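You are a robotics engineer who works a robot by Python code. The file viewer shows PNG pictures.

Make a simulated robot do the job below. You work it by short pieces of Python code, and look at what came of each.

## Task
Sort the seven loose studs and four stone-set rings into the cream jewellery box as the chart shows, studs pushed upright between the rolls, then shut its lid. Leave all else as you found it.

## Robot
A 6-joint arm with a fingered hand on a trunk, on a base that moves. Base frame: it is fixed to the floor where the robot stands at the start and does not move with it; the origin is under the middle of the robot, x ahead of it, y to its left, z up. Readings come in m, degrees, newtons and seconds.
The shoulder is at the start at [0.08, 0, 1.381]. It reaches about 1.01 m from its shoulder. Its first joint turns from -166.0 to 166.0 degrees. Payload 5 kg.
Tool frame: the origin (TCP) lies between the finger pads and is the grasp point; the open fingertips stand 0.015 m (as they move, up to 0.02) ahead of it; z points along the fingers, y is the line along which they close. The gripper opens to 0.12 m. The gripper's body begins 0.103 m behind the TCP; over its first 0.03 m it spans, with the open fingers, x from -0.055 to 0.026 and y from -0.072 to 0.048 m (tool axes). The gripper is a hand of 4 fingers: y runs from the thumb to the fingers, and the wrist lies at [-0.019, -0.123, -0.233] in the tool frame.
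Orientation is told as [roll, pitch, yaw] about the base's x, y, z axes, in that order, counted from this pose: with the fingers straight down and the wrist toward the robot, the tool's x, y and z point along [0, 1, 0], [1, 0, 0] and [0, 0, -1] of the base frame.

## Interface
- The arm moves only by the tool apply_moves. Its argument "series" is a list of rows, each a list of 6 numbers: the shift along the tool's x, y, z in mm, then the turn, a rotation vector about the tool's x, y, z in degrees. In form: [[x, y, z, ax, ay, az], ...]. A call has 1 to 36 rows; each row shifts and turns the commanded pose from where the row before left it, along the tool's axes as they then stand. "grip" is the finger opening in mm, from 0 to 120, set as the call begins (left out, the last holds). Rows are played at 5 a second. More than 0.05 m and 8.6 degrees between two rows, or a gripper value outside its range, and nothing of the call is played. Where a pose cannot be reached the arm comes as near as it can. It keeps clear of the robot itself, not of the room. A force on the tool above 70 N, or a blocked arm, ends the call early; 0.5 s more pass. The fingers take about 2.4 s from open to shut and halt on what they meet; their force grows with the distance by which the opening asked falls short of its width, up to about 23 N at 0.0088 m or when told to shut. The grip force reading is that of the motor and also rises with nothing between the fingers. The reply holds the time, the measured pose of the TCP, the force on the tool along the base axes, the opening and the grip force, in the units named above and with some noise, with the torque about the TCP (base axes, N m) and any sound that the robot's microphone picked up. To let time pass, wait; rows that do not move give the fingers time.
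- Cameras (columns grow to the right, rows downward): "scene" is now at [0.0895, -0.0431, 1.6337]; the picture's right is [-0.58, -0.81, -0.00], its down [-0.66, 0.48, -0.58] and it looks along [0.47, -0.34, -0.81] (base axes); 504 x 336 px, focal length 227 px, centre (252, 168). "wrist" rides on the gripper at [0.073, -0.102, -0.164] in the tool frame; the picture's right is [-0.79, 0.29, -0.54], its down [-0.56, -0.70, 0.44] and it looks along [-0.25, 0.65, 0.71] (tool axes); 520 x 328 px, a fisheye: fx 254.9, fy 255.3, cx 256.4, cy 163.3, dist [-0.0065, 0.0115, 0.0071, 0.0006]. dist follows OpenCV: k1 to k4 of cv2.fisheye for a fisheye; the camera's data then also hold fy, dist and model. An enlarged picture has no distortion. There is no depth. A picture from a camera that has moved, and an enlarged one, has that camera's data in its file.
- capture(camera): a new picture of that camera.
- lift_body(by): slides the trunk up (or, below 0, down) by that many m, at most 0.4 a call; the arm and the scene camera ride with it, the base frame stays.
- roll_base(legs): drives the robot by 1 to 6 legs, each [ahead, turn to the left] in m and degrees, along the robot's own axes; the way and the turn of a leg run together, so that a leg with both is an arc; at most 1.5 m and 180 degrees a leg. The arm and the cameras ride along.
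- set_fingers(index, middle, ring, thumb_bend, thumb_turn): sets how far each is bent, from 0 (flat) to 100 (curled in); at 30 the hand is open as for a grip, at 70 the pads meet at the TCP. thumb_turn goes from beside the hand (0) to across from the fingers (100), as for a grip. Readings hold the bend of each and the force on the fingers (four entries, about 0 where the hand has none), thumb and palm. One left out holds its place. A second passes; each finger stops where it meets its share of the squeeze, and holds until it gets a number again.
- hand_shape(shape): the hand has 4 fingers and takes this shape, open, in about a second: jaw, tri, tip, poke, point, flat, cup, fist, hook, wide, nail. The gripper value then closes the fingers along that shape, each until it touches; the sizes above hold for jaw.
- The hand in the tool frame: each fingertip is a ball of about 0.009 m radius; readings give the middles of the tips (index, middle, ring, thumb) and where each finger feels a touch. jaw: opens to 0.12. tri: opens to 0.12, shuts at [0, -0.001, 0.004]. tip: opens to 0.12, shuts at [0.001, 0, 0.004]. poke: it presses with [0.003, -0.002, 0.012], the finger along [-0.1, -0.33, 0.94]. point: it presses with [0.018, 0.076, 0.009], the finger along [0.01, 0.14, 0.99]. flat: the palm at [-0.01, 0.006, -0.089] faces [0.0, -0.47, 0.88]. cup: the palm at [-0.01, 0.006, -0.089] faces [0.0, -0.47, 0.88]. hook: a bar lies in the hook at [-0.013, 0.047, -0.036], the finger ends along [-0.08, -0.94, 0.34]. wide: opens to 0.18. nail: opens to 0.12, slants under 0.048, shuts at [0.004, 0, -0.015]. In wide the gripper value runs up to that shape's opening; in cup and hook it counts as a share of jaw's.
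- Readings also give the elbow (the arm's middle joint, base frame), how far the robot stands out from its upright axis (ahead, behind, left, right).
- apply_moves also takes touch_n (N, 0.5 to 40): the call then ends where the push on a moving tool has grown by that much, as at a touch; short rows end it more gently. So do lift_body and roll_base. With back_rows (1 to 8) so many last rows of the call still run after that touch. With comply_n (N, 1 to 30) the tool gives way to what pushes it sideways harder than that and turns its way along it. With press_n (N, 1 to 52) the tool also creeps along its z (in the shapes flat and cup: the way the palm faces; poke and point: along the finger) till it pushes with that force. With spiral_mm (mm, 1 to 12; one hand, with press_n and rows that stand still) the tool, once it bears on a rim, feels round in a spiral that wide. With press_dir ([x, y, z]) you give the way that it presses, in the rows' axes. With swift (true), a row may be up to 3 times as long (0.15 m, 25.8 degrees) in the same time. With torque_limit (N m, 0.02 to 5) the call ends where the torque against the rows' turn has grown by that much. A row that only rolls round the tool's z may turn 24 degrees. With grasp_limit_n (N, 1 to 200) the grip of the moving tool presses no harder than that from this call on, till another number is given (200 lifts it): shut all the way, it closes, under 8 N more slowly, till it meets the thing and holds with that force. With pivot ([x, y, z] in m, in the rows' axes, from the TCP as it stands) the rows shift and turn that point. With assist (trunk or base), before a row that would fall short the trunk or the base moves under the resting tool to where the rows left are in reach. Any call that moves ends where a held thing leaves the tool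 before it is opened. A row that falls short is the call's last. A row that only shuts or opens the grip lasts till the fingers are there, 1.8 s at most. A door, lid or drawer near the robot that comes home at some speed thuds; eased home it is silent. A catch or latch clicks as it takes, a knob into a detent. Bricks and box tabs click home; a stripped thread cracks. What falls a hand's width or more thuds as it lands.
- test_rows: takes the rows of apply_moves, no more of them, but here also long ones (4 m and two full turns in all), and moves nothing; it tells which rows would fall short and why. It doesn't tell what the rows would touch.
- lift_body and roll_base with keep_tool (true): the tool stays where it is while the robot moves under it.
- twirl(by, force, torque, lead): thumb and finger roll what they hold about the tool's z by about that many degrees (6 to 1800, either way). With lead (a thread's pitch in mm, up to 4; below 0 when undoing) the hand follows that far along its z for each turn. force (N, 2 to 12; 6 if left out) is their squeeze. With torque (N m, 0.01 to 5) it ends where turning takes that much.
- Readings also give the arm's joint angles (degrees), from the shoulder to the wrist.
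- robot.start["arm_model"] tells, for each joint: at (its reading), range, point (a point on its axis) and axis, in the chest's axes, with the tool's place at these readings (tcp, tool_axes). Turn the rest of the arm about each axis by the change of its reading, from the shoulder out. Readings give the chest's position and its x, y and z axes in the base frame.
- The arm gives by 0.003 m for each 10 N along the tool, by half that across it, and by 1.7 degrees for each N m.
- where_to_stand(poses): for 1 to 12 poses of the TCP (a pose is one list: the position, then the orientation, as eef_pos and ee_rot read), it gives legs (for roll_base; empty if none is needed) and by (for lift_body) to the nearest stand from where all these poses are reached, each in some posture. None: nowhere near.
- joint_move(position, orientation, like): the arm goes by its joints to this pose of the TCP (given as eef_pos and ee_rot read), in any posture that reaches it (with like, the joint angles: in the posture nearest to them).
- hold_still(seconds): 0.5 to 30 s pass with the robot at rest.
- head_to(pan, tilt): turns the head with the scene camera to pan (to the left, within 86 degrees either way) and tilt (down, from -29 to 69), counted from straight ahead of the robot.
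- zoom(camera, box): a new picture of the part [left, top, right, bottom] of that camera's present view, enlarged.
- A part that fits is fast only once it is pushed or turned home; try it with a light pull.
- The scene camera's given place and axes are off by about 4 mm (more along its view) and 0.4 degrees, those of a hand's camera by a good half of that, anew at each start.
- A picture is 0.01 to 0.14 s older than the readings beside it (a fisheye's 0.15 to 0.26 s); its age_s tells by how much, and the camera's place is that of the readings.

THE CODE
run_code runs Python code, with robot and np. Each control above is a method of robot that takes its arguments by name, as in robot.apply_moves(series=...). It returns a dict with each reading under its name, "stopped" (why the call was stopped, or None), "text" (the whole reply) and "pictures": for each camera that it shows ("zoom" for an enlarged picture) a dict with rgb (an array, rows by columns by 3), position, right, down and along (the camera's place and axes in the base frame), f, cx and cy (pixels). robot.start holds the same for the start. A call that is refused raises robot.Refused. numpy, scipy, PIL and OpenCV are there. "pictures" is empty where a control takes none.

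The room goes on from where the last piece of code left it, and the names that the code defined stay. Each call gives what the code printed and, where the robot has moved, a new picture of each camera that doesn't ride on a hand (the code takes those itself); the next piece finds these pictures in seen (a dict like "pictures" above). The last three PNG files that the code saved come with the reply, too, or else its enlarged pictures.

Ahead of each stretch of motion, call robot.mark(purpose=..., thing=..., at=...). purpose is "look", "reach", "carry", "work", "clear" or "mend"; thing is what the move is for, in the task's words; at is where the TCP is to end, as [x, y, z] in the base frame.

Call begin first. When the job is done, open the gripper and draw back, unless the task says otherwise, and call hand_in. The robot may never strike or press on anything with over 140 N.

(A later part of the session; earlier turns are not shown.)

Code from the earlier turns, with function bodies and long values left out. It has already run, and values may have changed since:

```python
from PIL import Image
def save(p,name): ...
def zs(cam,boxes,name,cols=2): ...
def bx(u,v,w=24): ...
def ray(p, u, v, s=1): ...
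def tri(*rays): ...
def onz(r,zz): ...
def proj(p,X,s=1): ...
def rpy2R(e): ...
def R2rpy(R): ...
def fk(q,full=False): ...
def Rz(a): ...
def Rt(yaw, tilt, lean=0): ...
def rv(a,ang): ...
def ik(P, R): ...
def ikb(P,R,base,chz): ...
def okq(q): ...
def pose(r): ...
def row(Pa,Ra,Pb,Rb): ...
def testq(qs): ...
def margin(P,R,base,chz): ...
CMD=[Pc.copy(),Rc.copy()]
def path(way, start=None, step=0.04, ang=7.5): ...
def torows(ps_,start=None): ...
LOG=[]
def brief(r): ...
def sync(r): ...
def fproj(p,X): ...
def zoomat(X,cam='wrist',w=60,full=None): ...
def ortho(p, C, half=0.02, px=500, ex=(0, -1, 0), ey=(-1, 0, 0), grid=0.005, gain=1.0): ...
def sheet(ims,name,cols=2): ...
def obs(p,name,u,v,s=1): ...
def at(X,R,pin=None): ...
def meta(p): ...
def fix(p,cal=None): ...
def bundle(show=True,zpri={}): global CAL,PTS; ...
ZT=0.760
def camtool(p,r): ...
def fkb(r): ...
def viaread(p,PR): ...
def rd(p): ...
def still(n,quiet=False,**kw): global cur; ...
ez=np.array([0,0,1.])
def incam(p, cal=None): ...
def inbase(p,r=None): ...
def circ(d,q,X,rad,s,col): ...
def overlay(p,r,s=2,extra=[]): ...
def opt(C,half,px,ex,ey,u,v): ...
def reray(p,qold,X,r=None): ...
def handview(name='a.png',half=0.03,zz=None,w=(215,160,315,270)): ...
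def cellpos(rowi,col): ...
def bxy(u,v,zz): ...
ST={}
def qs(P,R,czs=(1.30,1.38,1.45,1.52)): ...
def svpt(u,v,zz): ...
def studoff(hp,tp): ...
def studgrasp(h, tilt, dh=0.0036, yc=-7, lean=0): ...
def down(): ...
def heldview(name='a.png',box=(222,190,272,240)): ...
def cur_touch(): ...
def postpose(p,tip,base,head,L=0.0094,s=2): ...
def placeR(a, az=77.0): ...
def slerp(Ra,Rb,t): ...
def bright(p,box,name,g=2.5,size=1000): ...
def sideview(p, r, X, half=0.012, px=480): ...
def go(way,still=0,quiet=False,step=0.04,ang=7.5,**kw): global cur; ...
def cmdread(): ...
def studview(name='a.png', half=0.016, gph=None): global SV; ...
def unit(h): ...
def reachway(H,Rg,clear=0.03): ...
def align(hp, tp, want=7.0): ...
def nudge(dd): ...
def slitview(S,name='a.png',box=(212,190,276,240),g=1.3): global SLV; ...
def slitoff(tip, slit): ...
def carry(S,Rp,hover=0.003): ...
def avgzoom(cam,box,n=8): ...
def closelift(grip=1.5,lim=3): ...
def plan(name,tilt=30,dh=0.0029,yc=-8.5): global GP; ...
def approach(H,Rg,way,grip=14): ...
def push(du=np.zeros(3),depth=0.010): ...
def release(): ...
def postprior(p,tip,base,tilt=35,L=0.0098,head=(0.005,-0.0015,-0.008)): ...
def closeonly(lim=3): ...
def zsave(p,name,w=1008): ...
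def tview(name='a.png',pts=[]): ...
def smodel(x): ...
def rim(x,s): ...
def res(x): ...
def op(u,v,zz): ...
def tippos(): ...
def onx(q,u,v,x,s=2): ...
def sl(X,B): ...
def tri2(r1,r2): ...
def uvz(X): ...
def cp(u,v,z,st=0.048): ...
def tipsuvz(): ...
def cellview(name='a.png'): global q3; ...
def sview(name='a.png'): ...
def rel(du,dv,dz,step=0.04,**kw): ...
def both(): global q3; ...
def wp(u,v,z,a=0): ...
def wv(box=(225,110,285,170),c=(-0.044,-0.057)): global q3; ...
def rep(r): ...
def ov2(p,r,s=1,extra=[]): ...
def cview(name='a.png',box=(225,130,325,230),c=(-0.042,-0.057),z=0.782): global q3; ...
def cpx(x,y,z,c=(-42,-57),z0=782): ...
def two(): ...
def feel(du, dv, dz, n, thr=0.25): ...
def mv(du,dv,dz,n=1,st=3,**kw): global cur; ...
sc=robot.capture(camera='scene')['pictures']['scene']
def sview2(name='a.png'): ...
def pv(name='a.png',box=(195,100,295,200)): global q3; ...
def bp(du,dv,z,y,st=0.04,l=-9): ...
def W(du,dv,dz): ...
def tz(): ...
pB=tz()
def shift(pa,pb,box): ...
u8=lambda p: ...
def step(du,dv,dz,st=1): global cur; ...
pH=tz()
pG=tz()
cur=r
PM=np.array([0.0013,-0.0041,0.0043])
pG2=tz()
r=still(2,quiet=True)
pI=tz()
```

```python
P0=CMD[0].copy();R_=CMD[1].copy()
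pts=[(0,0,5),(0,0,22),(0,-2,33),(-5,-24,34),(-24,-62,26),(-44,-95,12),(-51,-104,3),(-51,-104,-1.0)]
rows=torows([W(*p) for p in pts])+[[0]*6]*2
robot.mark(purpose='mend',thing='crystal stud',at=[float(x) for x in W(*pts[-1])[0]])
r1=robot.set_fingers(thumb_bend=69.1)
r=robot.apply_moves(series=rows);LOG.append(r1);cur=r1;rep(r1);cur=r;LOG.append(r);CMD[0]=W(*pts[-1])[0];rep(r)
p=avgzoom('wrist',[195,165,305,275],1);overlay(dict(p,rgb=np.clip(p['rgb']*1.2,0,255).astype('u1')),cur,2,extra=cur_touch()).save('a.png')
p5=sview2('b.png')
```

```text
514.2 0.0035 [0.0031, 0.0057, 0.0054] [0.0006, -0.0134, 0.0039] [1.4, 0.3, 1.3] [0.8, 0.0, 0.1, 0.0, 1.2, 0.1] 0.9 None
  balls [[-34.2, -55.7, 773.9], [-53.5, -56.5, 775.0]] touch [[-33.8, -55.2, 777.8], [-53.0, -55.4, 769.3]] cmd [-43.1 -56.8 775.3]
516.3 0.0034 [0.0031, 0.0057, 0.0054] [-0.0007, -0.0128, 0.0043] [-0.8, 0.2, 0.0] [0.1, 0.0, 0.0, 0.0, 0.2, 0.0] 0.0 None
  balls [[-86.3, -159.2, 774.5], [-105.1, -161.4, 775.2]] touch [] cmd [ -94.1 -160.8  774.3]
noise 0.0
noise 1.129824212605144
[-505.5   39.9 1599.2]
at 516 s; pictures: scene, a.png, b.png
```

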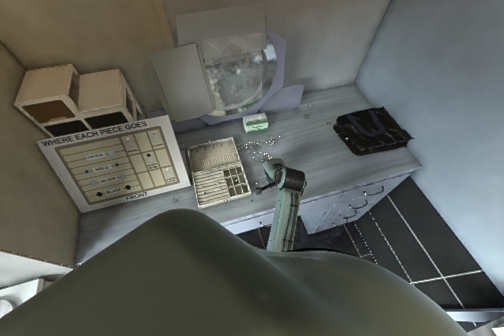

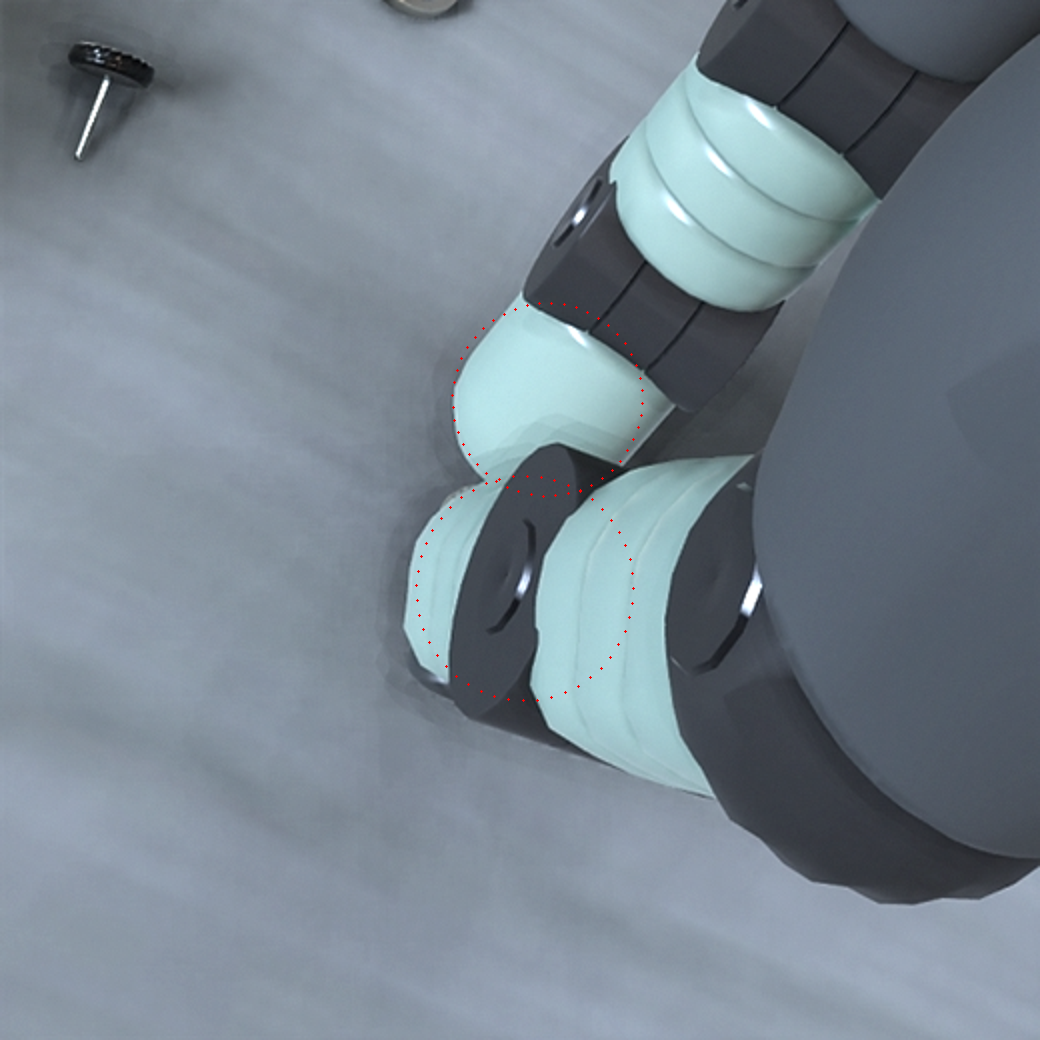

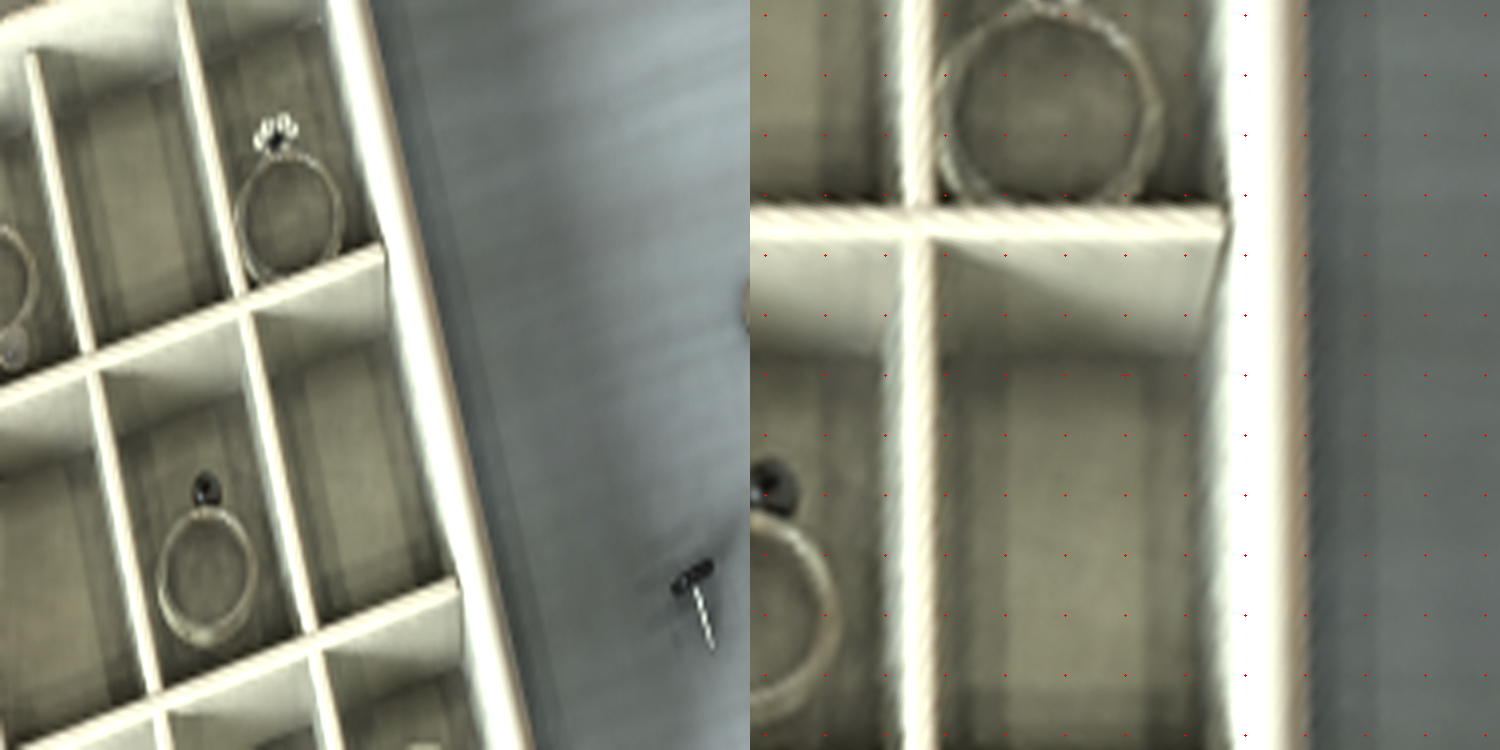

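```python
robot.mark(purpose='mend',thing='crystal stud',at=[float(x) for x in CMD[0]+0.03*ez])
r=mv(0,0,-1.3,1,0)
r=still(1,quiet=True,grip=14.5,grasp_limit_n=200)
P0=CMD[0].copy();R_=CMD[1].copy();XS=P0+R_@PM;XS[2]=ZT
r=go([(P0+0.012*ez,R_,0.006),(P0+0.034*ez,R_,0.012)],still=3,quiet=True);rep(r)
p=avgzoom('wrist',[175,175,285,285],2);q3=inbase(p,cur)
sheet([overlay(u8(p),cur,1).resize((750,750)),ortho(dict(q3,rgb=p['rgb']),XS+0.0027*ez,0.025,750,grid=0.005,gain=1.2)],'a.png');print(XS,q3['position'])
print(ST)
```

```text
516.9 I [-85.2, -159.5, 771.5] M [-97.4, -171.5, 834.9] d 65.6 bend [70.0, 94.0] ff [0.2, 0.0, 0.1, 0.1, 0.2, 0.0] F [0.0, -0.1, -0.8] stop None
519.2 0.0138 [0.0021, 0.0159, 0.0055] [-0.0001, -0.0171, 0.004] [-0.2, 0.3, -0.7] [0.0, 0.0, 0.0, 0.0, 0.1, 0.0] 0.1 None
  balls [[-74.8, -160.9, 806.2], [-107.9, -160.1, 807.0]] touch [] cmd [ -94.4 -160.5  807. ]
noise 2.8765571237304504
[ 0.4686 -0.6132  0.76  ] [ 0.3947 -0.5104  0.9724]
{'blackB': (array([ 0.5048, -0.5684,  0.764 ]), np.float64(177.87395703480175)), 'silverA': (array([ 0.4814, -0.5755,  0.764 ]), np.float64(18.87225470695743)), 'silverB': (array([ 0.4687, -0.6103,  0.764 ]), np.float64(-2.3029663707192447)), 'haloA': (array([ 0.4122, -0.5736,  0.764 ]), np.float64(20.611428848386204)), 'haloB': (array([ 0.472 , -0.6638,  0.764 ]), np.float64(-35.43435613912856)), 'crystal': (array([ 0.416, -0.724,  0.764]), np.float64(112.55777596308609)), 'blackA': (array([ 0.4385, -0.5134,  0.7643]), np.float64(-67.53365008870118))}
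at 519 s; pictures: scene, a.png
```

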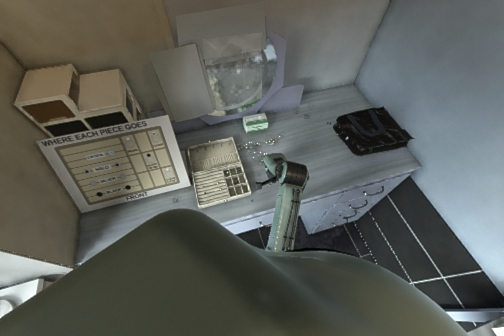

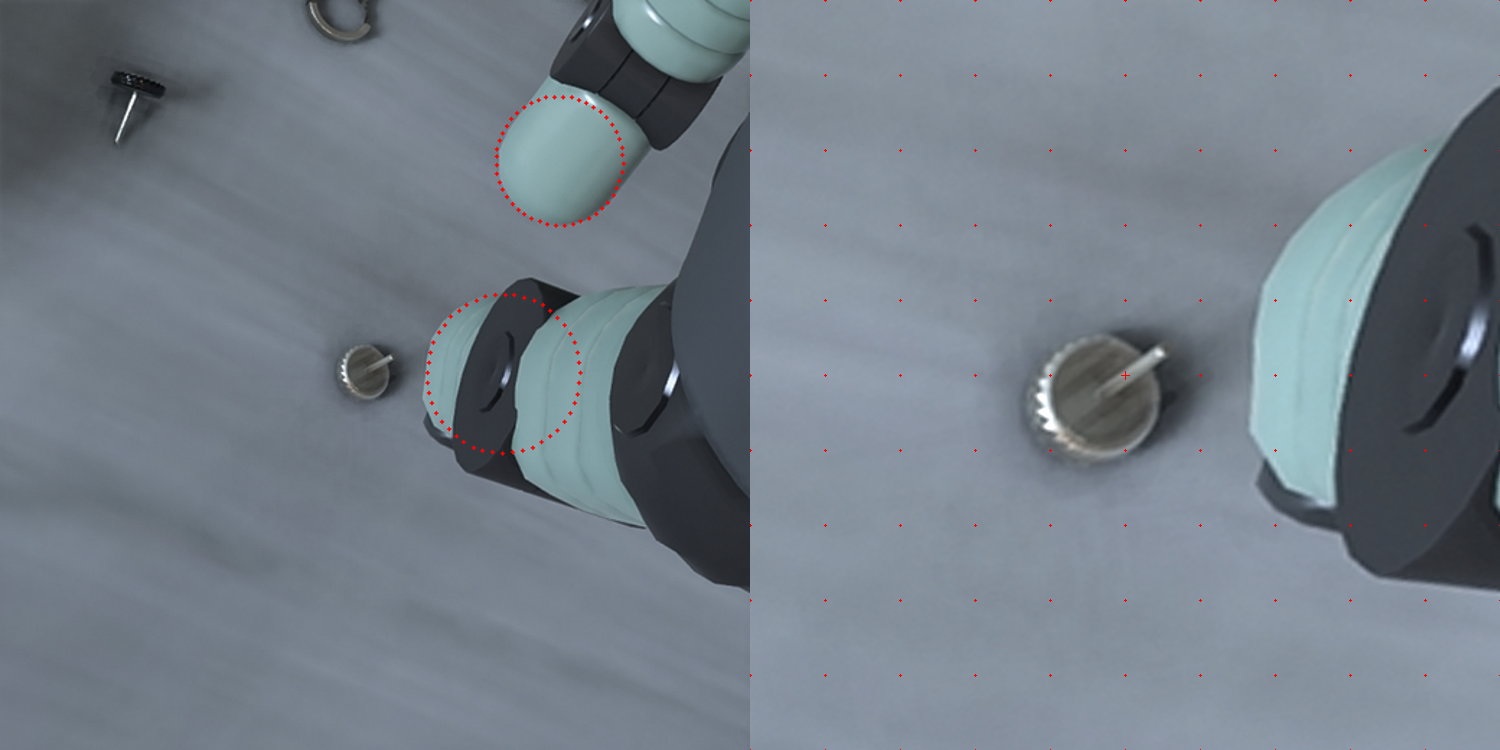

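```python
XC=np.array([0.4673,-0.6118,ZT]);TE=np.array([0.0086,-0.0137,-0.0061]);TE2=np.array([0.0088,-0.0152,-0.0065])
for r in LOG:
    if r['shape']=='nail' and 190<r['clock']<262:
        Pm,Rm=pose(r);print(r['clock'],r['ee_rot'],r['opening'],np.round((Pm+Rm@TE)*1000,1).tolist(),r['finger forces'][0],r['finger forces'][4],r['finger_force'],[t for t in r.get('touch',[]) if isinstance(t,(list,tuple))],r['fingertips'][0],r['fingertips'][3],(r['stopped'] or '')[:20])
```

```text
191.7 [30.2, 0.0, 13.9] 0.0141 [404.3, -722.8, 770.3] 0.1 0.0 0.0 [] [0.0049, 0.0173, -0.0146] [0.0021, -0.0183, -0.0156] 
193.2 [30.1, 0.1, 13.8] 0.0145 [402.8, -721.6, 764.6] 0.0 0.9 0.1 [[-0.0031, -0.0142, -0.0079]] [0.0049, 0.0173, -0.0146] [0.0031, -0.0166, -0.0174] stopped in row 5: th
193.7 [30.1, 0.1, 13.9] 0.015 [402.0, -722.2, 765.8] 0.0 1.0 0.0 [[-0.002, -0.0136, -0.0067]] [0.0049, 0.0173, -0.0146] [0.0037, -0.0178, -0.0161] 
194.2 [30.0, 0.1, 14.0] 0.0153 [402.8, -719.7, 765.5] 0.0 2.8 0.1 [[-0.0027, -0.0141, -0.0065]] [0.0049, 0.0173, -0.0146] [0.0037, -0.0178, -0.0161] 
195.7 [30.1, 0.0, 14.1] 0.0016 [403.0, -719.5, 765.3] 3.3 3.2 2.9 [[0.0032, 0.0028, -0.0097], [0.0017, -0.005, -0.0116]] [0.0045, 0.0089, -0.0141] [0.0031, -0.0121, -0.0171] 
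196.7 [30.0, 0.1, 13.9] 0.001 [402.8, -718.6, 793.6] 2.0 2.1 2.8 [[0.0018, 0.0024, -0.0067], [0.0005, -0.0052, -0.0115]] [0.0045, 0.0089, -0.0141] [0.0031, -0.0121, -0.0171] 
200.4 [15.2, 0.1, -84.6] 0.0011 [461.6, -610.4, 771.3] 1.9 1.9 2.9 [[0.0006, 0.0028, -0.0073], [0.0012, -0.0034, -0.0108]] [0.0045, 0.0089, -0.0141] [0.0031, -0.0121, -0.0171] 
202.2 [15.1, 0.1, -85.0] 0.0013 [461.8, -610.4, 764.7] 3.0 2.7 2.6 [[0.0012, 0.0016, -0.0083], [0.0015, -0.0054, -0.0099]] [0.0045, 0.0089, -0.0141] [0.0031, -0.0121, -0.0171] stopped in row 6: th
203.7 [15.1, 0.1, -85.0] 0.0199 [461.9, -610.5, 764.6] 0.1 0.0 0.1 [] [0.0037, 0.0193, -0.0139] [0.0033, -0.0197, -0.0173] 
205.6 [30.0, 0.0, -48.9] 0.0199 [451.2, -609.8, 768.4] 0.1 0.0 0.0 [] [0.0037, 0.0193, -0.0139] [0.0033, -0.0197, -0.0173] 
207.1 [29.8, 0.0, -48.8] 0.0144 [450.8, -610.9, 764.7] 0.0 1.6 0.0 [[-0.0021, -0.0161, -0.0067]] [0.0048, 0.0156, -0.0147] [0.003, -0.017, -0.0169] stopped in row 5: th
208.5 [29.8, 0.0, -48.8] 0.0003 [451.0, -610.9, 764.8] 3.5 5.2 2.9 [[0.0075, 0.0025, -0.0061], [0.0028, -0.008, -0.0064]] [0.005, 0.0082, -0.0138] [0.0029, -0.0108, -0.0172] 
209.8 [29.8, 0.0, -48.8] 0.0003 [450.4, -609.6, 777.2] 2.8 3.0 3.1 [[0.007, 0.0029, -0.0058], [0.0069, -0.0054, -0.0073]] [0.005, 0.0082, -0.0138] [0.0025, -0.0125, -0.0166] 
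213.1 [-34.8, -8.3, -50.8] 0.0002 [590.9, -423.9, 788.8] 0.0 0.1 3.6 [] [0.0054, 0.0069, -0.0153] [0.0035, -0.0107, -0.0175] 
216.2 [28.1, -0.1, -49.9] 0.0159 [472.3, -590.4, 766.5] 0.0 0.0 0.2 [] [0.005, 0.0173, -0.0155] [0.004, -0.0183, -0.016] 
216.7 [28.1, -0.2, -49.9] 0.0159 [471.6, -592.9, 768.6] 0.0 0.0 0.1 [] [0.005, 0.0173, -0.0155] [0.004, -0.0183, -0.016] 
218.4 [28.1, -0.2, -49.9] 0.0 [471.7, -592.7, 768.7] 0.0 0.0 3.2 [] [0.0064, 0.0049, -0.0153] [0.0026, -0.0089, -0.016] 
219.6 [28.1, -0.2, -49.9] 0.0169 [471.7, -592.7, 768.7] 0.1 0.1 0.0 [] [0.0037, 0.0183, -0.0145] [0.0032, -0.0174, -0.0173] 
221.9 [-0.1, 0.0, -80.1] 0.0112 [470.7, -595.5, 772.2] 0.1 0.1 0.1 [] [0.0052, 0.015, -0.0147] [0.0026, -0.0144, -0.016] 
223.6 [-0.1, 0.0, -80.0] 0.0112 [466.1, -573.2, 768.8] 0.1 0.0 0.2 [] [0.0052, 0.015, -0.0147] [0.0026, -0.0144, -0.016] 
225.9 [11.4, 3.6, -35.1] 0.0135 [459.9, -597.9, 786.8] 0.0 0.0 0.1 [] [0.0058, 0.0163, -0.015] [0.0035, -0.0169, -0.0161] 
227.5 [29.7, 0.2, -50.1] 0.0156 [466.2, -601.3, 769.3] 0.0 0.0 0.1 [] [0.0051, 0.0164, -0.0147] [0.0027, -0.0179, -0.0156] 
228.8 [29.7, 0.2, -50.0] 0.0157 [465.1, -601.3, 765.2] 0.0 0.4 0.0 [[-0.0023, -0.0106, -0.0066]] [0.0051, 0.0164, -0.0147] [0.0027, -0.0179, -0.0156] stopped in row 4: th
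230.4 [29.7, 0.2, -50.0] 0.0155 [464.2, -599.2, 764.4] 0.0 0.9 0.1 [[-0.002, -0.0129, -0.0062]] [0.0051, 0.0164, -0.0147] [0.0027, -0.0179, -0.0156] stopped in row 5: th
232.1 [29.7, 0.2, -50.0] 0.0 [464.2, -599.2, 764.1] 0.0 0.1 2.7 [] [0.006, 0.0069, -0.0153] [0.0027, -0.0102, -0.0169] 
234.6 [0.4, -0.1, -80.0] 0.0109 [469.6, -590.5, 771.5] 0.1 0.0 0.1 [] [0.0058, 0.0147, -0.0143] [0.0032, -0.0164, -0.0159] 
236.8 [0.5, 0.0, -79.7] 0.0102 [464.5, -566.1, 767.2] 1.1 0.2 0.2 [[0.0055, 0.0305, -0.01]] [0.0047, 0.0152, -0.0145] [0.0032, -0.0164, -0.0159] stopped in row 8: th
239.0 [-35.2, -0.1, -65.1] 0.013 [464.6, -613.5, 769.7] 0.0 0.1 0.0 [] [0.0051, 0.0181, -0.0139] [0.0034, -0.0174, -0.0167] 
240.1 [-35.2, -0.1, -65.1] 0.013 [478.3, -605.0, 769.0] 0.0 0.1 0.0 [] [0.0051, 0.0181, -0.0139] [0.0034, -0.0174, -0.0167] 
241.0 [-35.2, 0.0, -65.1] 0.0136 [481.3, -602.7, 763.8] 0.0 0.5 0.1 [[0.0039, -0.0116, -0.0061]] [0.0051, 0.0181, -0.0139] [0.0034, -0.0174, -0.0167] 
242.0 [-35.2, 0.0, -65.1] 0.013 [483.4, -602.5, 762.2] 0.0 0.0 0.0 [] [0.0051, 0.0181, -0.0139] [0.0034, -0.0174, -0.0167] 
244.2 [-2.2, -1.5, -69.0] 0.013 [475.0, -592.6, 776.3] 0.0 0.1 0.1 [] [0.0051, 0.0181, -0.0139] [0.0034, -0.0174, -0.0167] 
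245.8 [25.0, 0.0, -64.8] 0.0135 [467.7, -612.5, 764.7] 0.0 0.0 0.1 [] [0.0051, 0.0181, -0.0139] [0.0034, -0.0174, -0.0167] 
246.8 [25.0, -0.1, -64.7] 0.0135 [478.1, -608.2, 765.5] 0.0 0.0 0.1 [] [0.0051, 0.0181, -0.0139] [0.0034, -0.0174, -0.0167] 
248.0 [29.8, 0.1, -66.1] 0.0135 [478.8, -590.7, 768.2] 0.1 0.0 0.1 [] [0.0051, 0.0181, -0.0139] [0.0034, -0.0174, -0.0167] 
249.4 [29.8, 0.1, -66.0] 0.0136 [479.0, -591.1, 765.8] 0.1 0.6 0.0 [[-0.0016, -0.01, -0.006]] [0.0051, 0.0181, -0.0139] [0.0034, -0.0174, -0.0167] stopped in row 4: th
251.0 [29.8, 0.1, -66.0] 0.0159 [479.1, -591.0, 765.7] 0.0 0.8 0.0 [[-0.0031, -0.0169, -0.0076]] [0.0049, 0.0167, -0.0137] [0.0028, -0.017, -0.0166] stopped in row 6: th
251.7 [29.8, 0.2, -66.0] 0.0159 [477.5, -591.7, 765.4] 0.0 2.6 0.1 [[-0.0031, -0.0169, -0.0066]] [0.0049, 0.0167, -0.0137] [0.0028, -0.017, -0.0166] 
252.4 [29.7, 0.3, -66.0] 0.0153 [476.8, -592.5, 764.2] 0.0 1.8 0.0 [[-0.0028, -0.0148, -0.0065]] [0.0049, 0.0167, -0.0137] [0.0028, -0.017, -0.0166] 
252.9 [29.8, 0.1, -66.0] 0.0157 [477.5, -591.0, 764.9] 0.0 1.3 0.0 [[-0.0026, -0.0111, -0.0063]] [0.0049, 0.0167, -0.0137] [0.0029, -0.0181, -0.0161] 
254.4 [29.8, 0.0, -66.0] 0.0013 [477.8, -591.1, 764.7] 3.0 2.7 2.8 [[0.0041, 0.0024, -0.0066], [0.0035, -0.0061, -0.0076]] [0.0049, 0.0084, -0.0139] [0.0033, -0.0139, -0.0177] 
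255.1 [29.8, 0.0, -66.0] 0.0012 [478.7, -591.7, 769.0] 2.7 2.6 2.5 [[0.004, 0.0029, -0.0066], [0.0042, -0.006, -0.0078]] [0.0049, 0.0084, -0.0139] [0.0033, -0.0139, -0.0177] 
257.1 [-8.4, -6.4, -57.6] 0.0001 [547.5, -494.6, 818.1] 0.0 0.1 3.4 [] [0.0061, 0.0071, -0.0153] [0.0028, -0.0111, -0.0173] stopped in row 8: th
at 519 s; pictures: none, as the robot has not moved
```

```python
hh=40.;hv=unit(hh);R1=Rt(hh-90,-35);print(hv)
def tp(x,z,R=None,pt=None,st=0.04): return at(XC+x*1e-3*hv+z*1e-3*ez,R1 if R is None else R,TE if pt is None else pt)+(st,)
for w in (tp(-9,30),tp(-7,9.5),tp(15,2.3)): print(qs(*w[:2],[1.35]))
robot.mark(purpose='mend',thing='crystal stud',at=[float(x) for x in tp(15,2.3)[0]])
r=robot.hand_shape(shape='nail');cur=r;LOG.append(r)
r=go([tp(-10,42,st=0.008)],quiet=True,grip=14.5,ang=4.5);print(r['opening'],r['clock'])
r=go([tp(-8,20,st=0.008),tp(-7,9.5,st=0.004)],still=3,touch_n=3)
def tv(name='a.png',z=0.0027):
    global q3
    p=avgzoom('wrist',[215,185,295,265],2);q3=inbase(p,cur);Pm,Rm=pose(cur);T=Pm+Rm@TE;n=np.cross(ez,hv)
    print('TE along %.1f across %.1f z %.1f'%((T-XC)@hv*1e3,(T-XC)@n*1e3,(T[2]-ZT)*1e3),'cam',np.round([(q3['position']-XC)@hv*1e3,(q3['position']-XC)@n*1e3,(q3['position'][2]-ZT)*1e3],1))
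    sheet([overlay(u8(p),cur,1,extra=[TE]).resize((750,750),Image.BICUBIC),ortho(dict(q3,rgb=p['rgb']),XC+z*ez,0.01875,750,ex=-n,ey=-hv,grid=0.005,gain=1.3)],name)
tv()
```

```text
[0.766  0.6428 0.    ]
[[-63, 7, 96, -46, -84, 18]]
[[-63, 7, 93, -46, -82, 20]]
[[-65, 9, 89, -47, -83, 23]]
0.0154 522.9
t 525.1 pos [0.4607, -0.6338, 0.7707] rot [-35.0, -0.1, -50.1] F [0.1, -0.2, -0.5] open 0.0154 gf 0.0 ff [0.1, 0.0, 0.1, 0.0, 0.1, 0.1] stop None
  tips [0.0057, 0.0172, -0.0149] [0.0031, -0.0188, -0.0169] q [-63.0, 7.0, 0.0, 92.9, -46.1, -82.2, 20.4] chz 1.349
   ['mean force: [0.12, -0.11, 0.01]', "joints allow a turn about the tool's z of: [90.0, -160.0]"]
noise 2.039296548341144
TE along -8.6 across 1.1 z 10.7 cam [135.4  89.4 102.4]
at 525 s; pictures: scene, a.png
```

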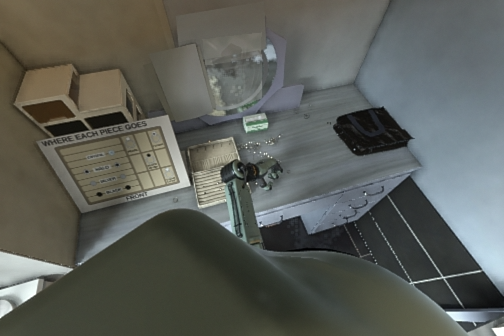

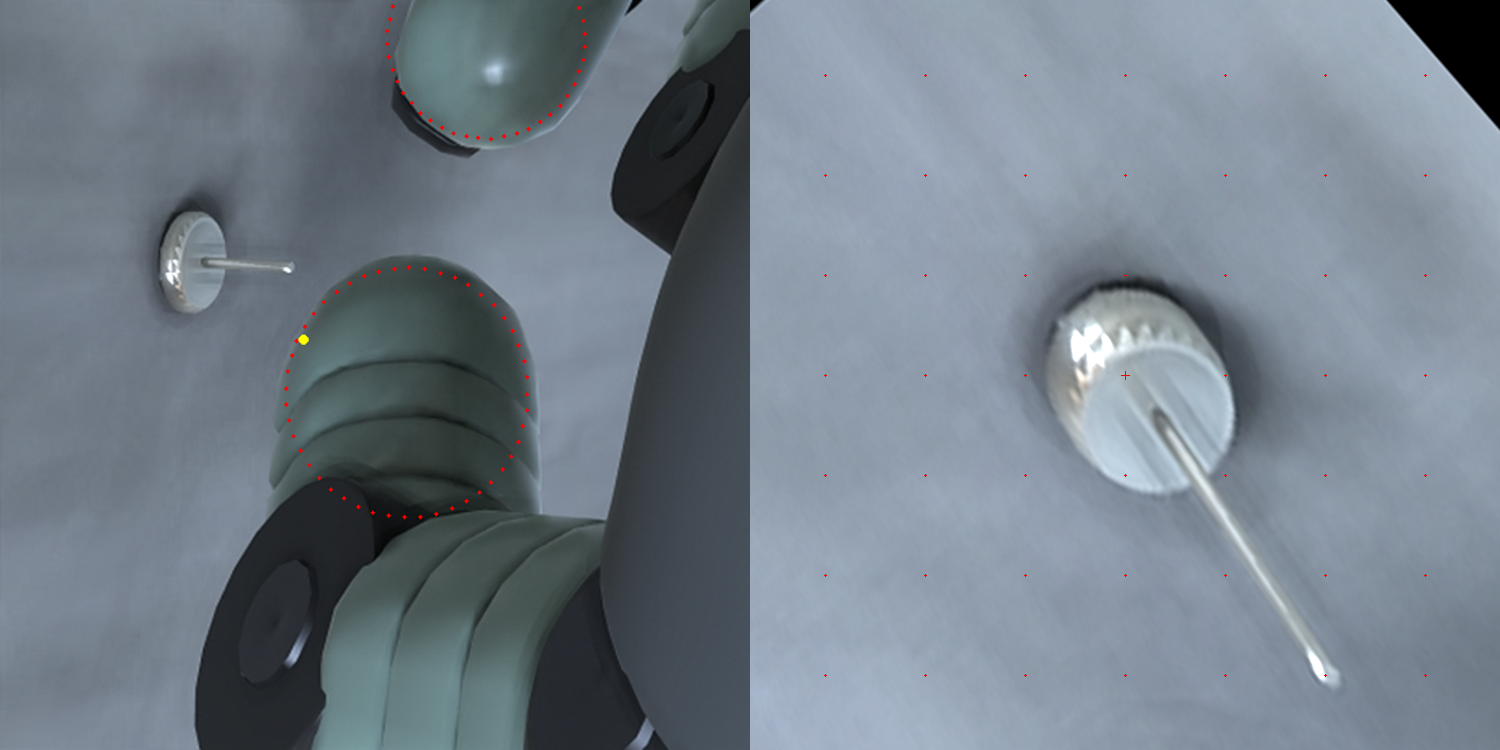

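```python
n_=np.cross(ez,hv);T0=CMD[0]+CMD[1]@TE
XC0=XC.copy();XC=T0+7.6e-3*hv-2.0e-3*n_-0.0101*ez;print(XC,XC0)
way=[tp(x,z,st=0.003) for x,z in ((-4,9.2),(-1,8.9),(4,9.5),(8,8.5),(10.2,7),(11.6,5.5),(12.5,3.9),(15,2.4))]
r=go(way,still=3,touch_n=4)
XT=XC.copy();XC[2]=ZT;XC=XC+0.008*hv;tv(z=0.0042)
```

```text
[ 0.4683 -0.613   0.7599] [ 0.4673 -0.6118  0.76  ]
t 528.3 pos [0.4809, -0.6214, 0.7618] rot [-35.0, -0.1, -50.1] F [-0.1, -1.1, 0.6] open 0.0154 gf 0.0 ff [0.1, 0.0, 0.0, 0.0, 0.0, 0.1] stop None
  tips [0.0057, 0.0172, -0.0149] [0.0031, -0.0188, -0.0169] q [-65.3, 9.1, 0.0, 89.0, -46.8, -82.6, 23.3] chz 1.349
   ['mean force: [0.06, 0.16, -0.12]', "joints allow a turn about the tool's z of: [80.0, -150.0]"]
noise 3.0990630671679926
TE along 6.9 across -0.8 z 1.8 cam [150.9  87.5  93.5]
at 528 s; pictures: scene, a.png
```

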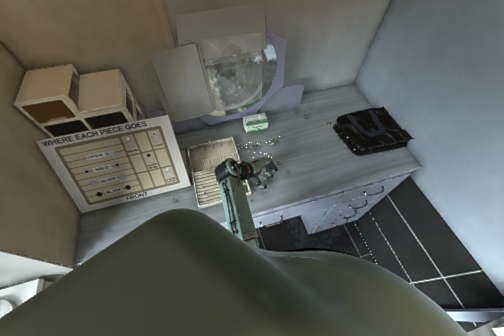

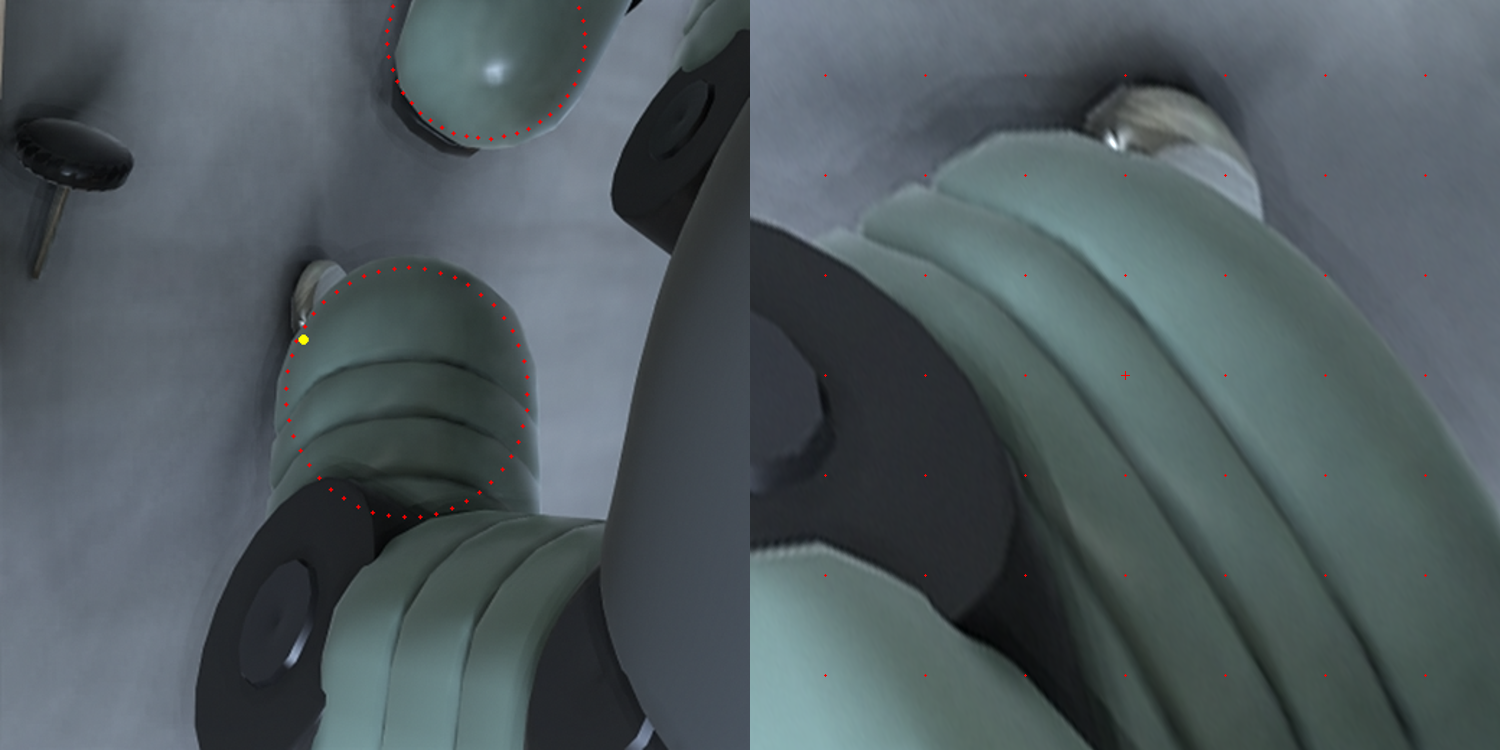

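```python
XC=XT+0.0192*hv;XC[2]=ZT
R1=Rt(hh-90,8,-4);PP=np.array([0.0018,-0.0137,-0.0062])
P0=CMD[0].copy();R_=CMD[1].copy()
r=go([(P0-0.003*hv+0.003*ez,R_),(P0-0.006*hv+0.018*ez,R_,0.008),tp(0,21,pt=PP),tp(0,17,pt=PP)],still=3)
def tv(name='a.png',z=0.0027,pt=None):
    global q3
    pt=PP if pt is None else pt
    p=avgzoom('wrist',[205,185,285,265],2);q3=inbase(p,cur);Pm,Rm=pose(cur);T=Pm+Rm@pt;n=np.cross(ez,hv)
    print('pt along %.1f across %.1f z %.1f'%((T-XC)@hv*1e3,(T-XC)@n*1e3,(T[2]-ZT)*1e3),'cam',np.round([(q3['position']-XC)@hv*1e3,(q3['position']-XC)@n*1e3,(q3['position'][2]-ZT)*1e3],1))
    sheet([overlay(u8(p),cur,1,extra=[pt]).resize((750,750),Image.BICUBIC),ortho(dict(q3,rgb=p['rgb']),XC+z*ez,0.01875,750,ex=-n,ey=-hv,grid=0.005,gain=1.3)],name)
tv()
```

```text
t 531.0 pos [0.4914, -0.612, 0.7713] rot [8.1, -3.9, -50.6] F [-0.4, -0.2, 0.0] open 0.0154 gf 0.0 ff [0.1, 0.0, 0.0, 0.0, 0.0, 0.0] stop None
  tips [0.0057, 0.0172, -0.0149] [0.0031, -0.0188, -0.0169] q [-46.4, -2.2, 0.0, 106.9, -5.6, -63.4, 20.4] chz 1.349
   ['mean force: [0.03, 0.3, -0.11]', "joints allow a turn about the tool's z of: [90.0, -140.0]"]
noise 1.618985226852661
pt along 0.2 across 0.0 z 16.7 cam [ 50.3  99.  176.5]
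at 531 s; pictures: scene, a.png
```

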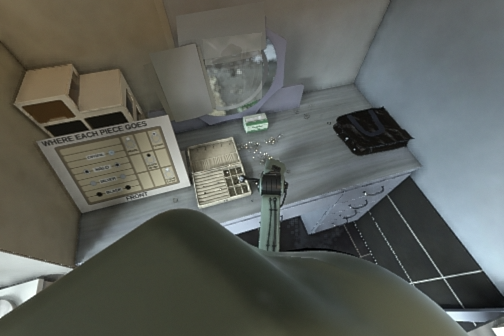

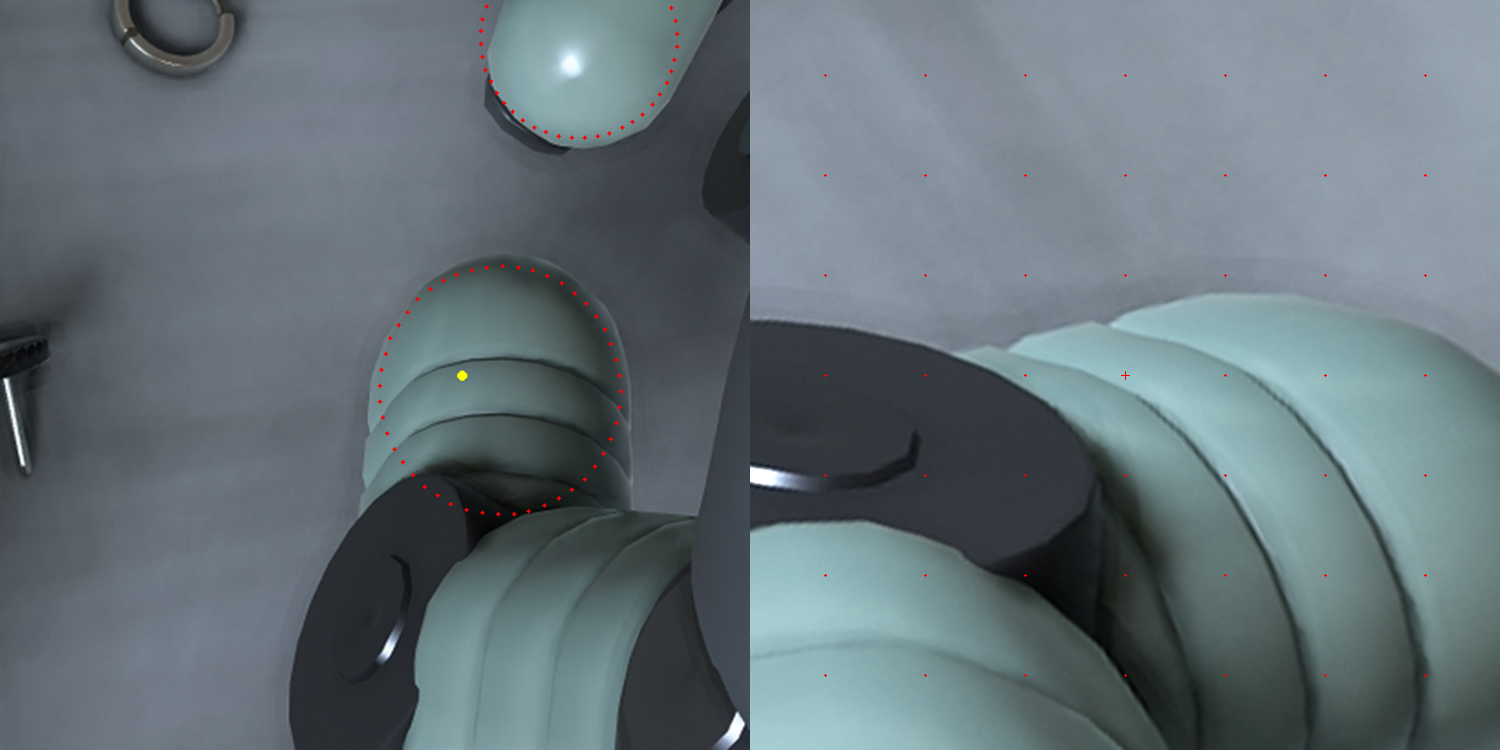

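```python
def sv(X,name='b.png',half=7,z=0.0027):
    u=proj(sc,X)
    p5=avgzoom('scene',[float(u[0]-half*1.5),float(u[1]-half),float(u[0]+half*1.5),float(u[1]+half)],4)
    Image.fromarray(np.clip(p5['rgb']*1.3,0,255).astype('u1')).resize((1008,672),Image.BICUBIC).save(name);return p5
p5=sv(XC+0.005*ez,half=10)
```

```text
noise 1.1286820724307118
at 531 s; pictures: b.png
```

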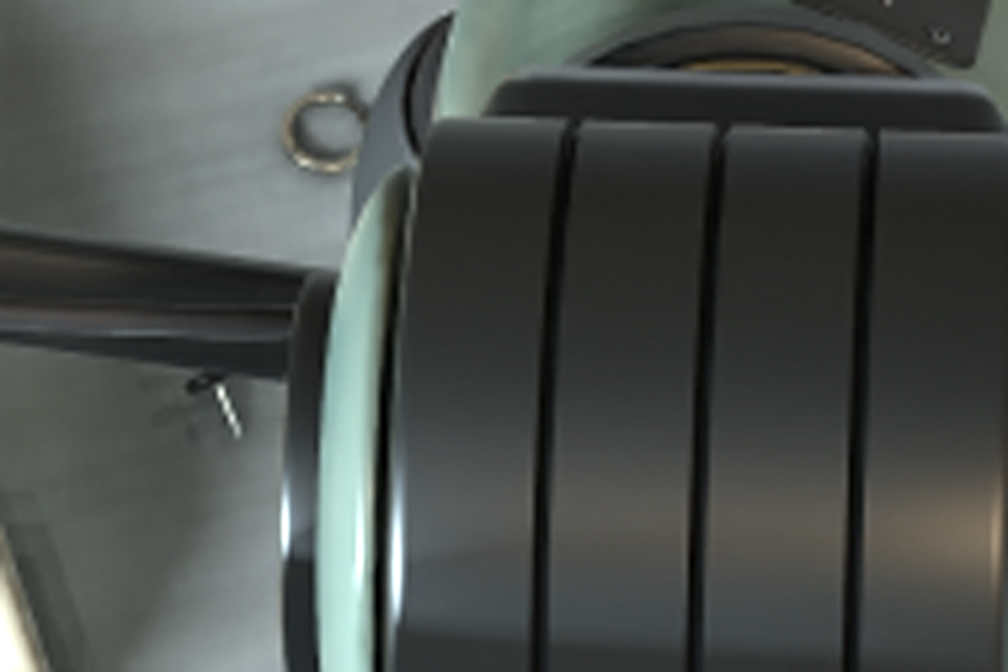

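```python
robot.mark(purpose='look',thing='crystal stud',at=[float(x) for x in CMD[0]-0.02*hv])
XC=XC-0.0057*hv-0.0047*n_
r=go([tp(-16,17,pt=PP,st=0.012)],still=4,quiet=True);tv()
```

```text
noise 1.0961281238573801
pt along -15.2 across -0.7 z 16.6 cam [ 34.9  98.3 176.4]
at 532 s; pictures: scene, a.png
```

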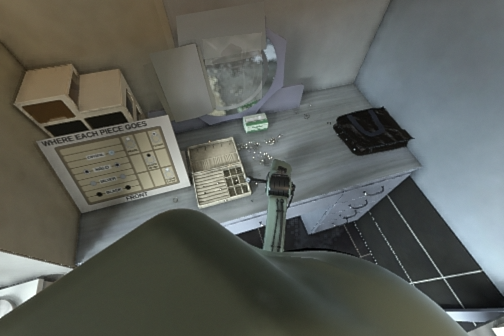

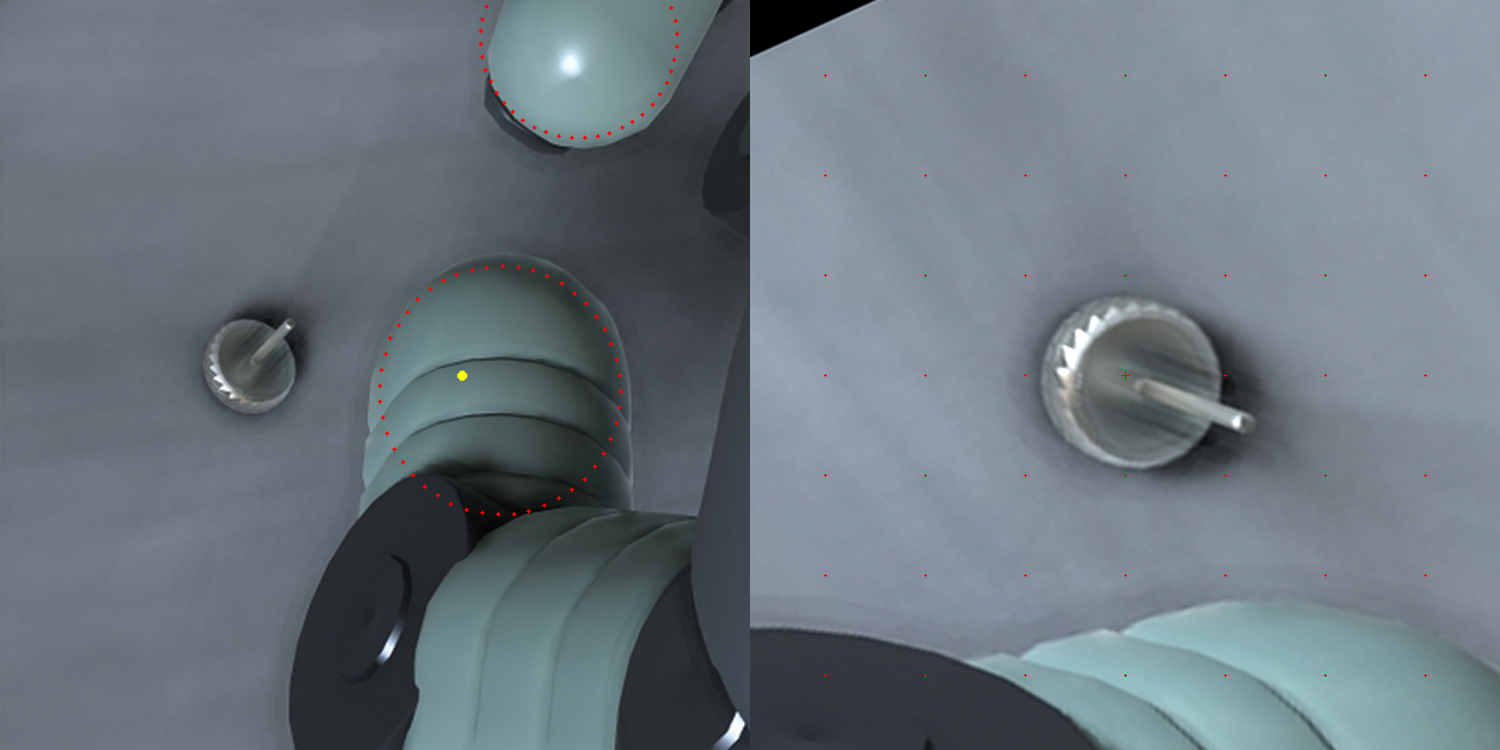

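```python
robot.mark(purpose='mend',thing='crystal stud',at=[float(x) for x in CMD[0]+0.03*hv-0.014*ez])
def hstep(dx,dn,dz,n=1,st=0):
    global cur
    d=dx*hv+dn*np.cross(ez,hv)+dz*ez
    r=robot.apply_moves(series=[[float(x)/n for x in CMD[1].T@d]+[0,0,0]]*n+[[0]*6]*st);cur=r;LOG.append(r);CMD[0]=CMD[0]+d*1e-3
    Pm,Rm=pose(r);T=Pm+Rm@PP;print(r['clock'],'pt %.1f %.1f %.1f'%((T-XC)@hv*1e3,(T-XC)@np.cross(ez,hv)*1e3,(T[2]-ZT)*1e3),'ff',r['finger forces'][0],r['finger forces'][4],[t for t in r.get('touch',[]) if isinstance(t,(list,tuple))],r['stopped'])
    return r
r=hstep(14.7,-0.8,-3,3)
for k in range(6):
    r=hstep(0,0,-0.8)
    if r['finger forces'][4]>0.25: break
```

```text
533.3 pt -0.3 -0.6 14.3 ff 0.0 0.1 [] None
533.8 pt -0.2 -2.1 13.1 ff 0.0 0.0 [] None
534.4 pt -0.6 -1.7 12.5 ff 0.0 0.0 [] None
534.9 pt 0.0 -1.5 10.1 ff 0.0 0.0 [] None
535.2 pt 0.0 -1.5 10.2 ff 0.0 0.1 [] None
535.7 pt 0.0 -1.7 9.6 ff 0.0 1.2 [[0.0022, -0.0141, -0.0077]] None
at 536 s; pictures: scene
```

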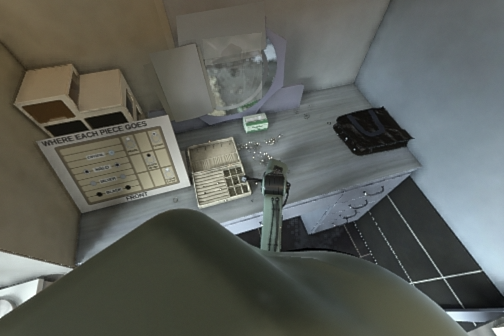

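```python
P0=CMD[0].copy();R_=CMD[1].copy()
way=[(P0+(x*hv+z*ez)*1e-3,R_,0.0035) for x,z in ((2,0.7),(4.3,0.8),(7,0.5),(9.2,-0.2),(11.5,-1.6),(13.4,-3.3),(14.8,-5.3),(15.7,-7.0),(16.1,-8.0))]
r=go(way,still=1,quiet=True);print(r['finger forces'],r.get('touch'),r['stopped'])
P0=CMD[0].copy();XC=XC+0.008*hv
r=go([(P0+0.006*ez,R_,0.003),(P0+0.014*ez+0.004*n_,R_),(P0+0.018*ez+0.0137*n_-0.011*hv,Rt(hh-90-4,18,-2))],still=3,quiet=True);tv(z=0.0042)
```

```text
[0.0, 0.0, 0.0, 0.1, 12.9, 0.0] [None, None, None, [0.0012, -0.0118, -0.0088]] None
noise 1.7381916039090923
pt along -3.0 across 13.5 z 19.9 cam [ 24.6 104.5 189.6]
at 540 s; pictures: scene, a.png
```

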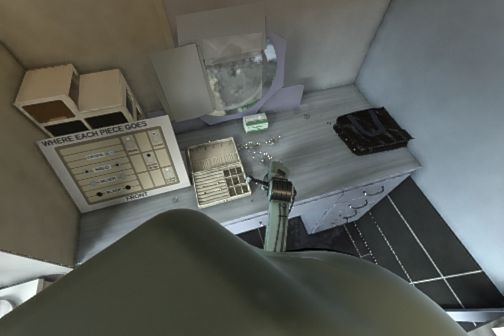

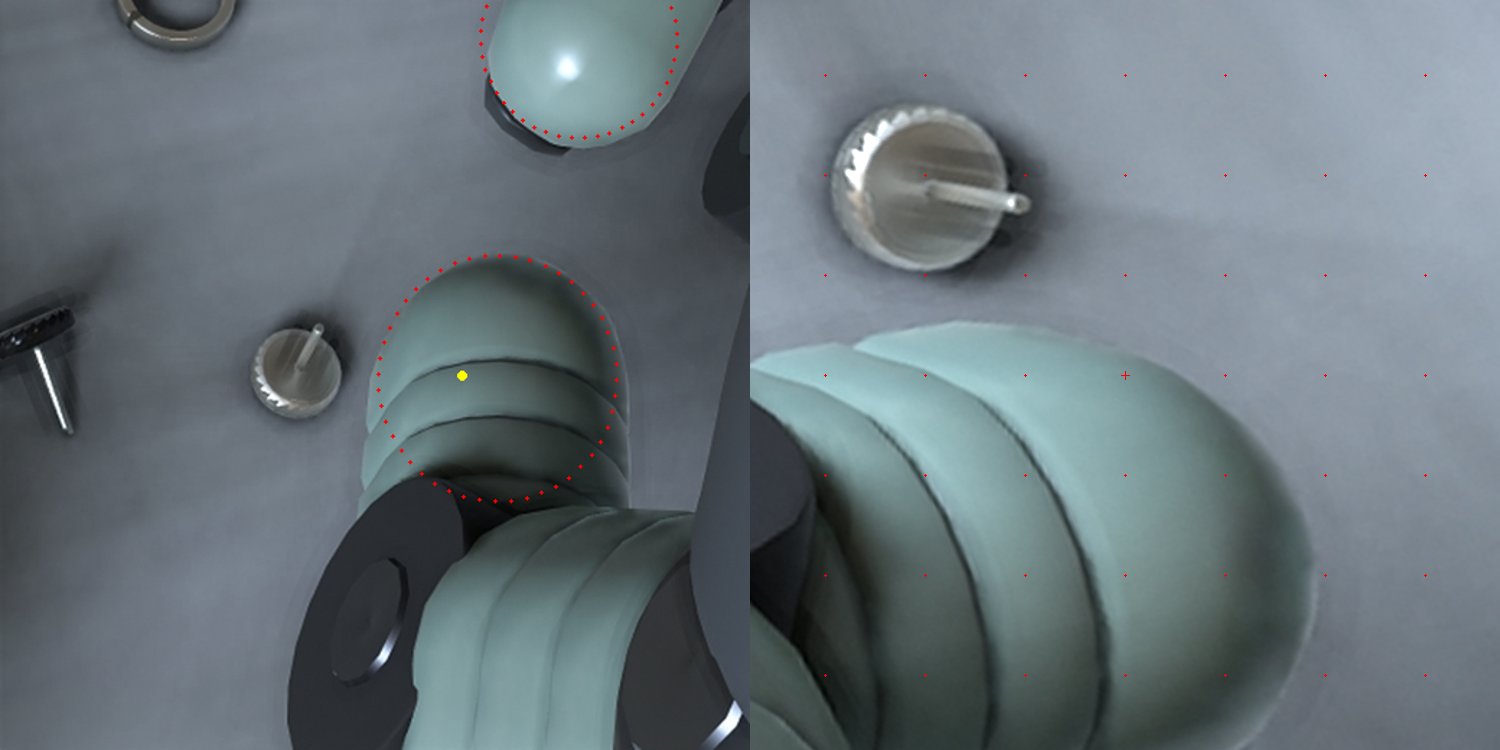

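```python
XC=XC+0.0092*hv+0.009*n_;print(XC,uvz(XC))
R1=Rt(-45,8,-4)
robot.mark(purpose='mend',thing='crystal stud',at=[float(x) for x in bxy(-0.112,-0.150,0.765)])
r=go([tp(0,15.5,pt=PP+[0,-0.0005,0],st=0.008),tp(0,12.4,pt=PP+[0,-0.0005,0])],quiet=True)
for k in range(6):
    r=hstep(0,0,-0.7)
    if r['finger forces'][4]>0.25: break
```

```text
[ 0.489 -0.59   0.76 ] [ -79.5 -133.6  760. ]
541.2 pt -0.2 0.2 11.0 ff 0.0 0.9 [[0.002, -0.014, -0.0081]] None
at 541 s; pictures: scene
```

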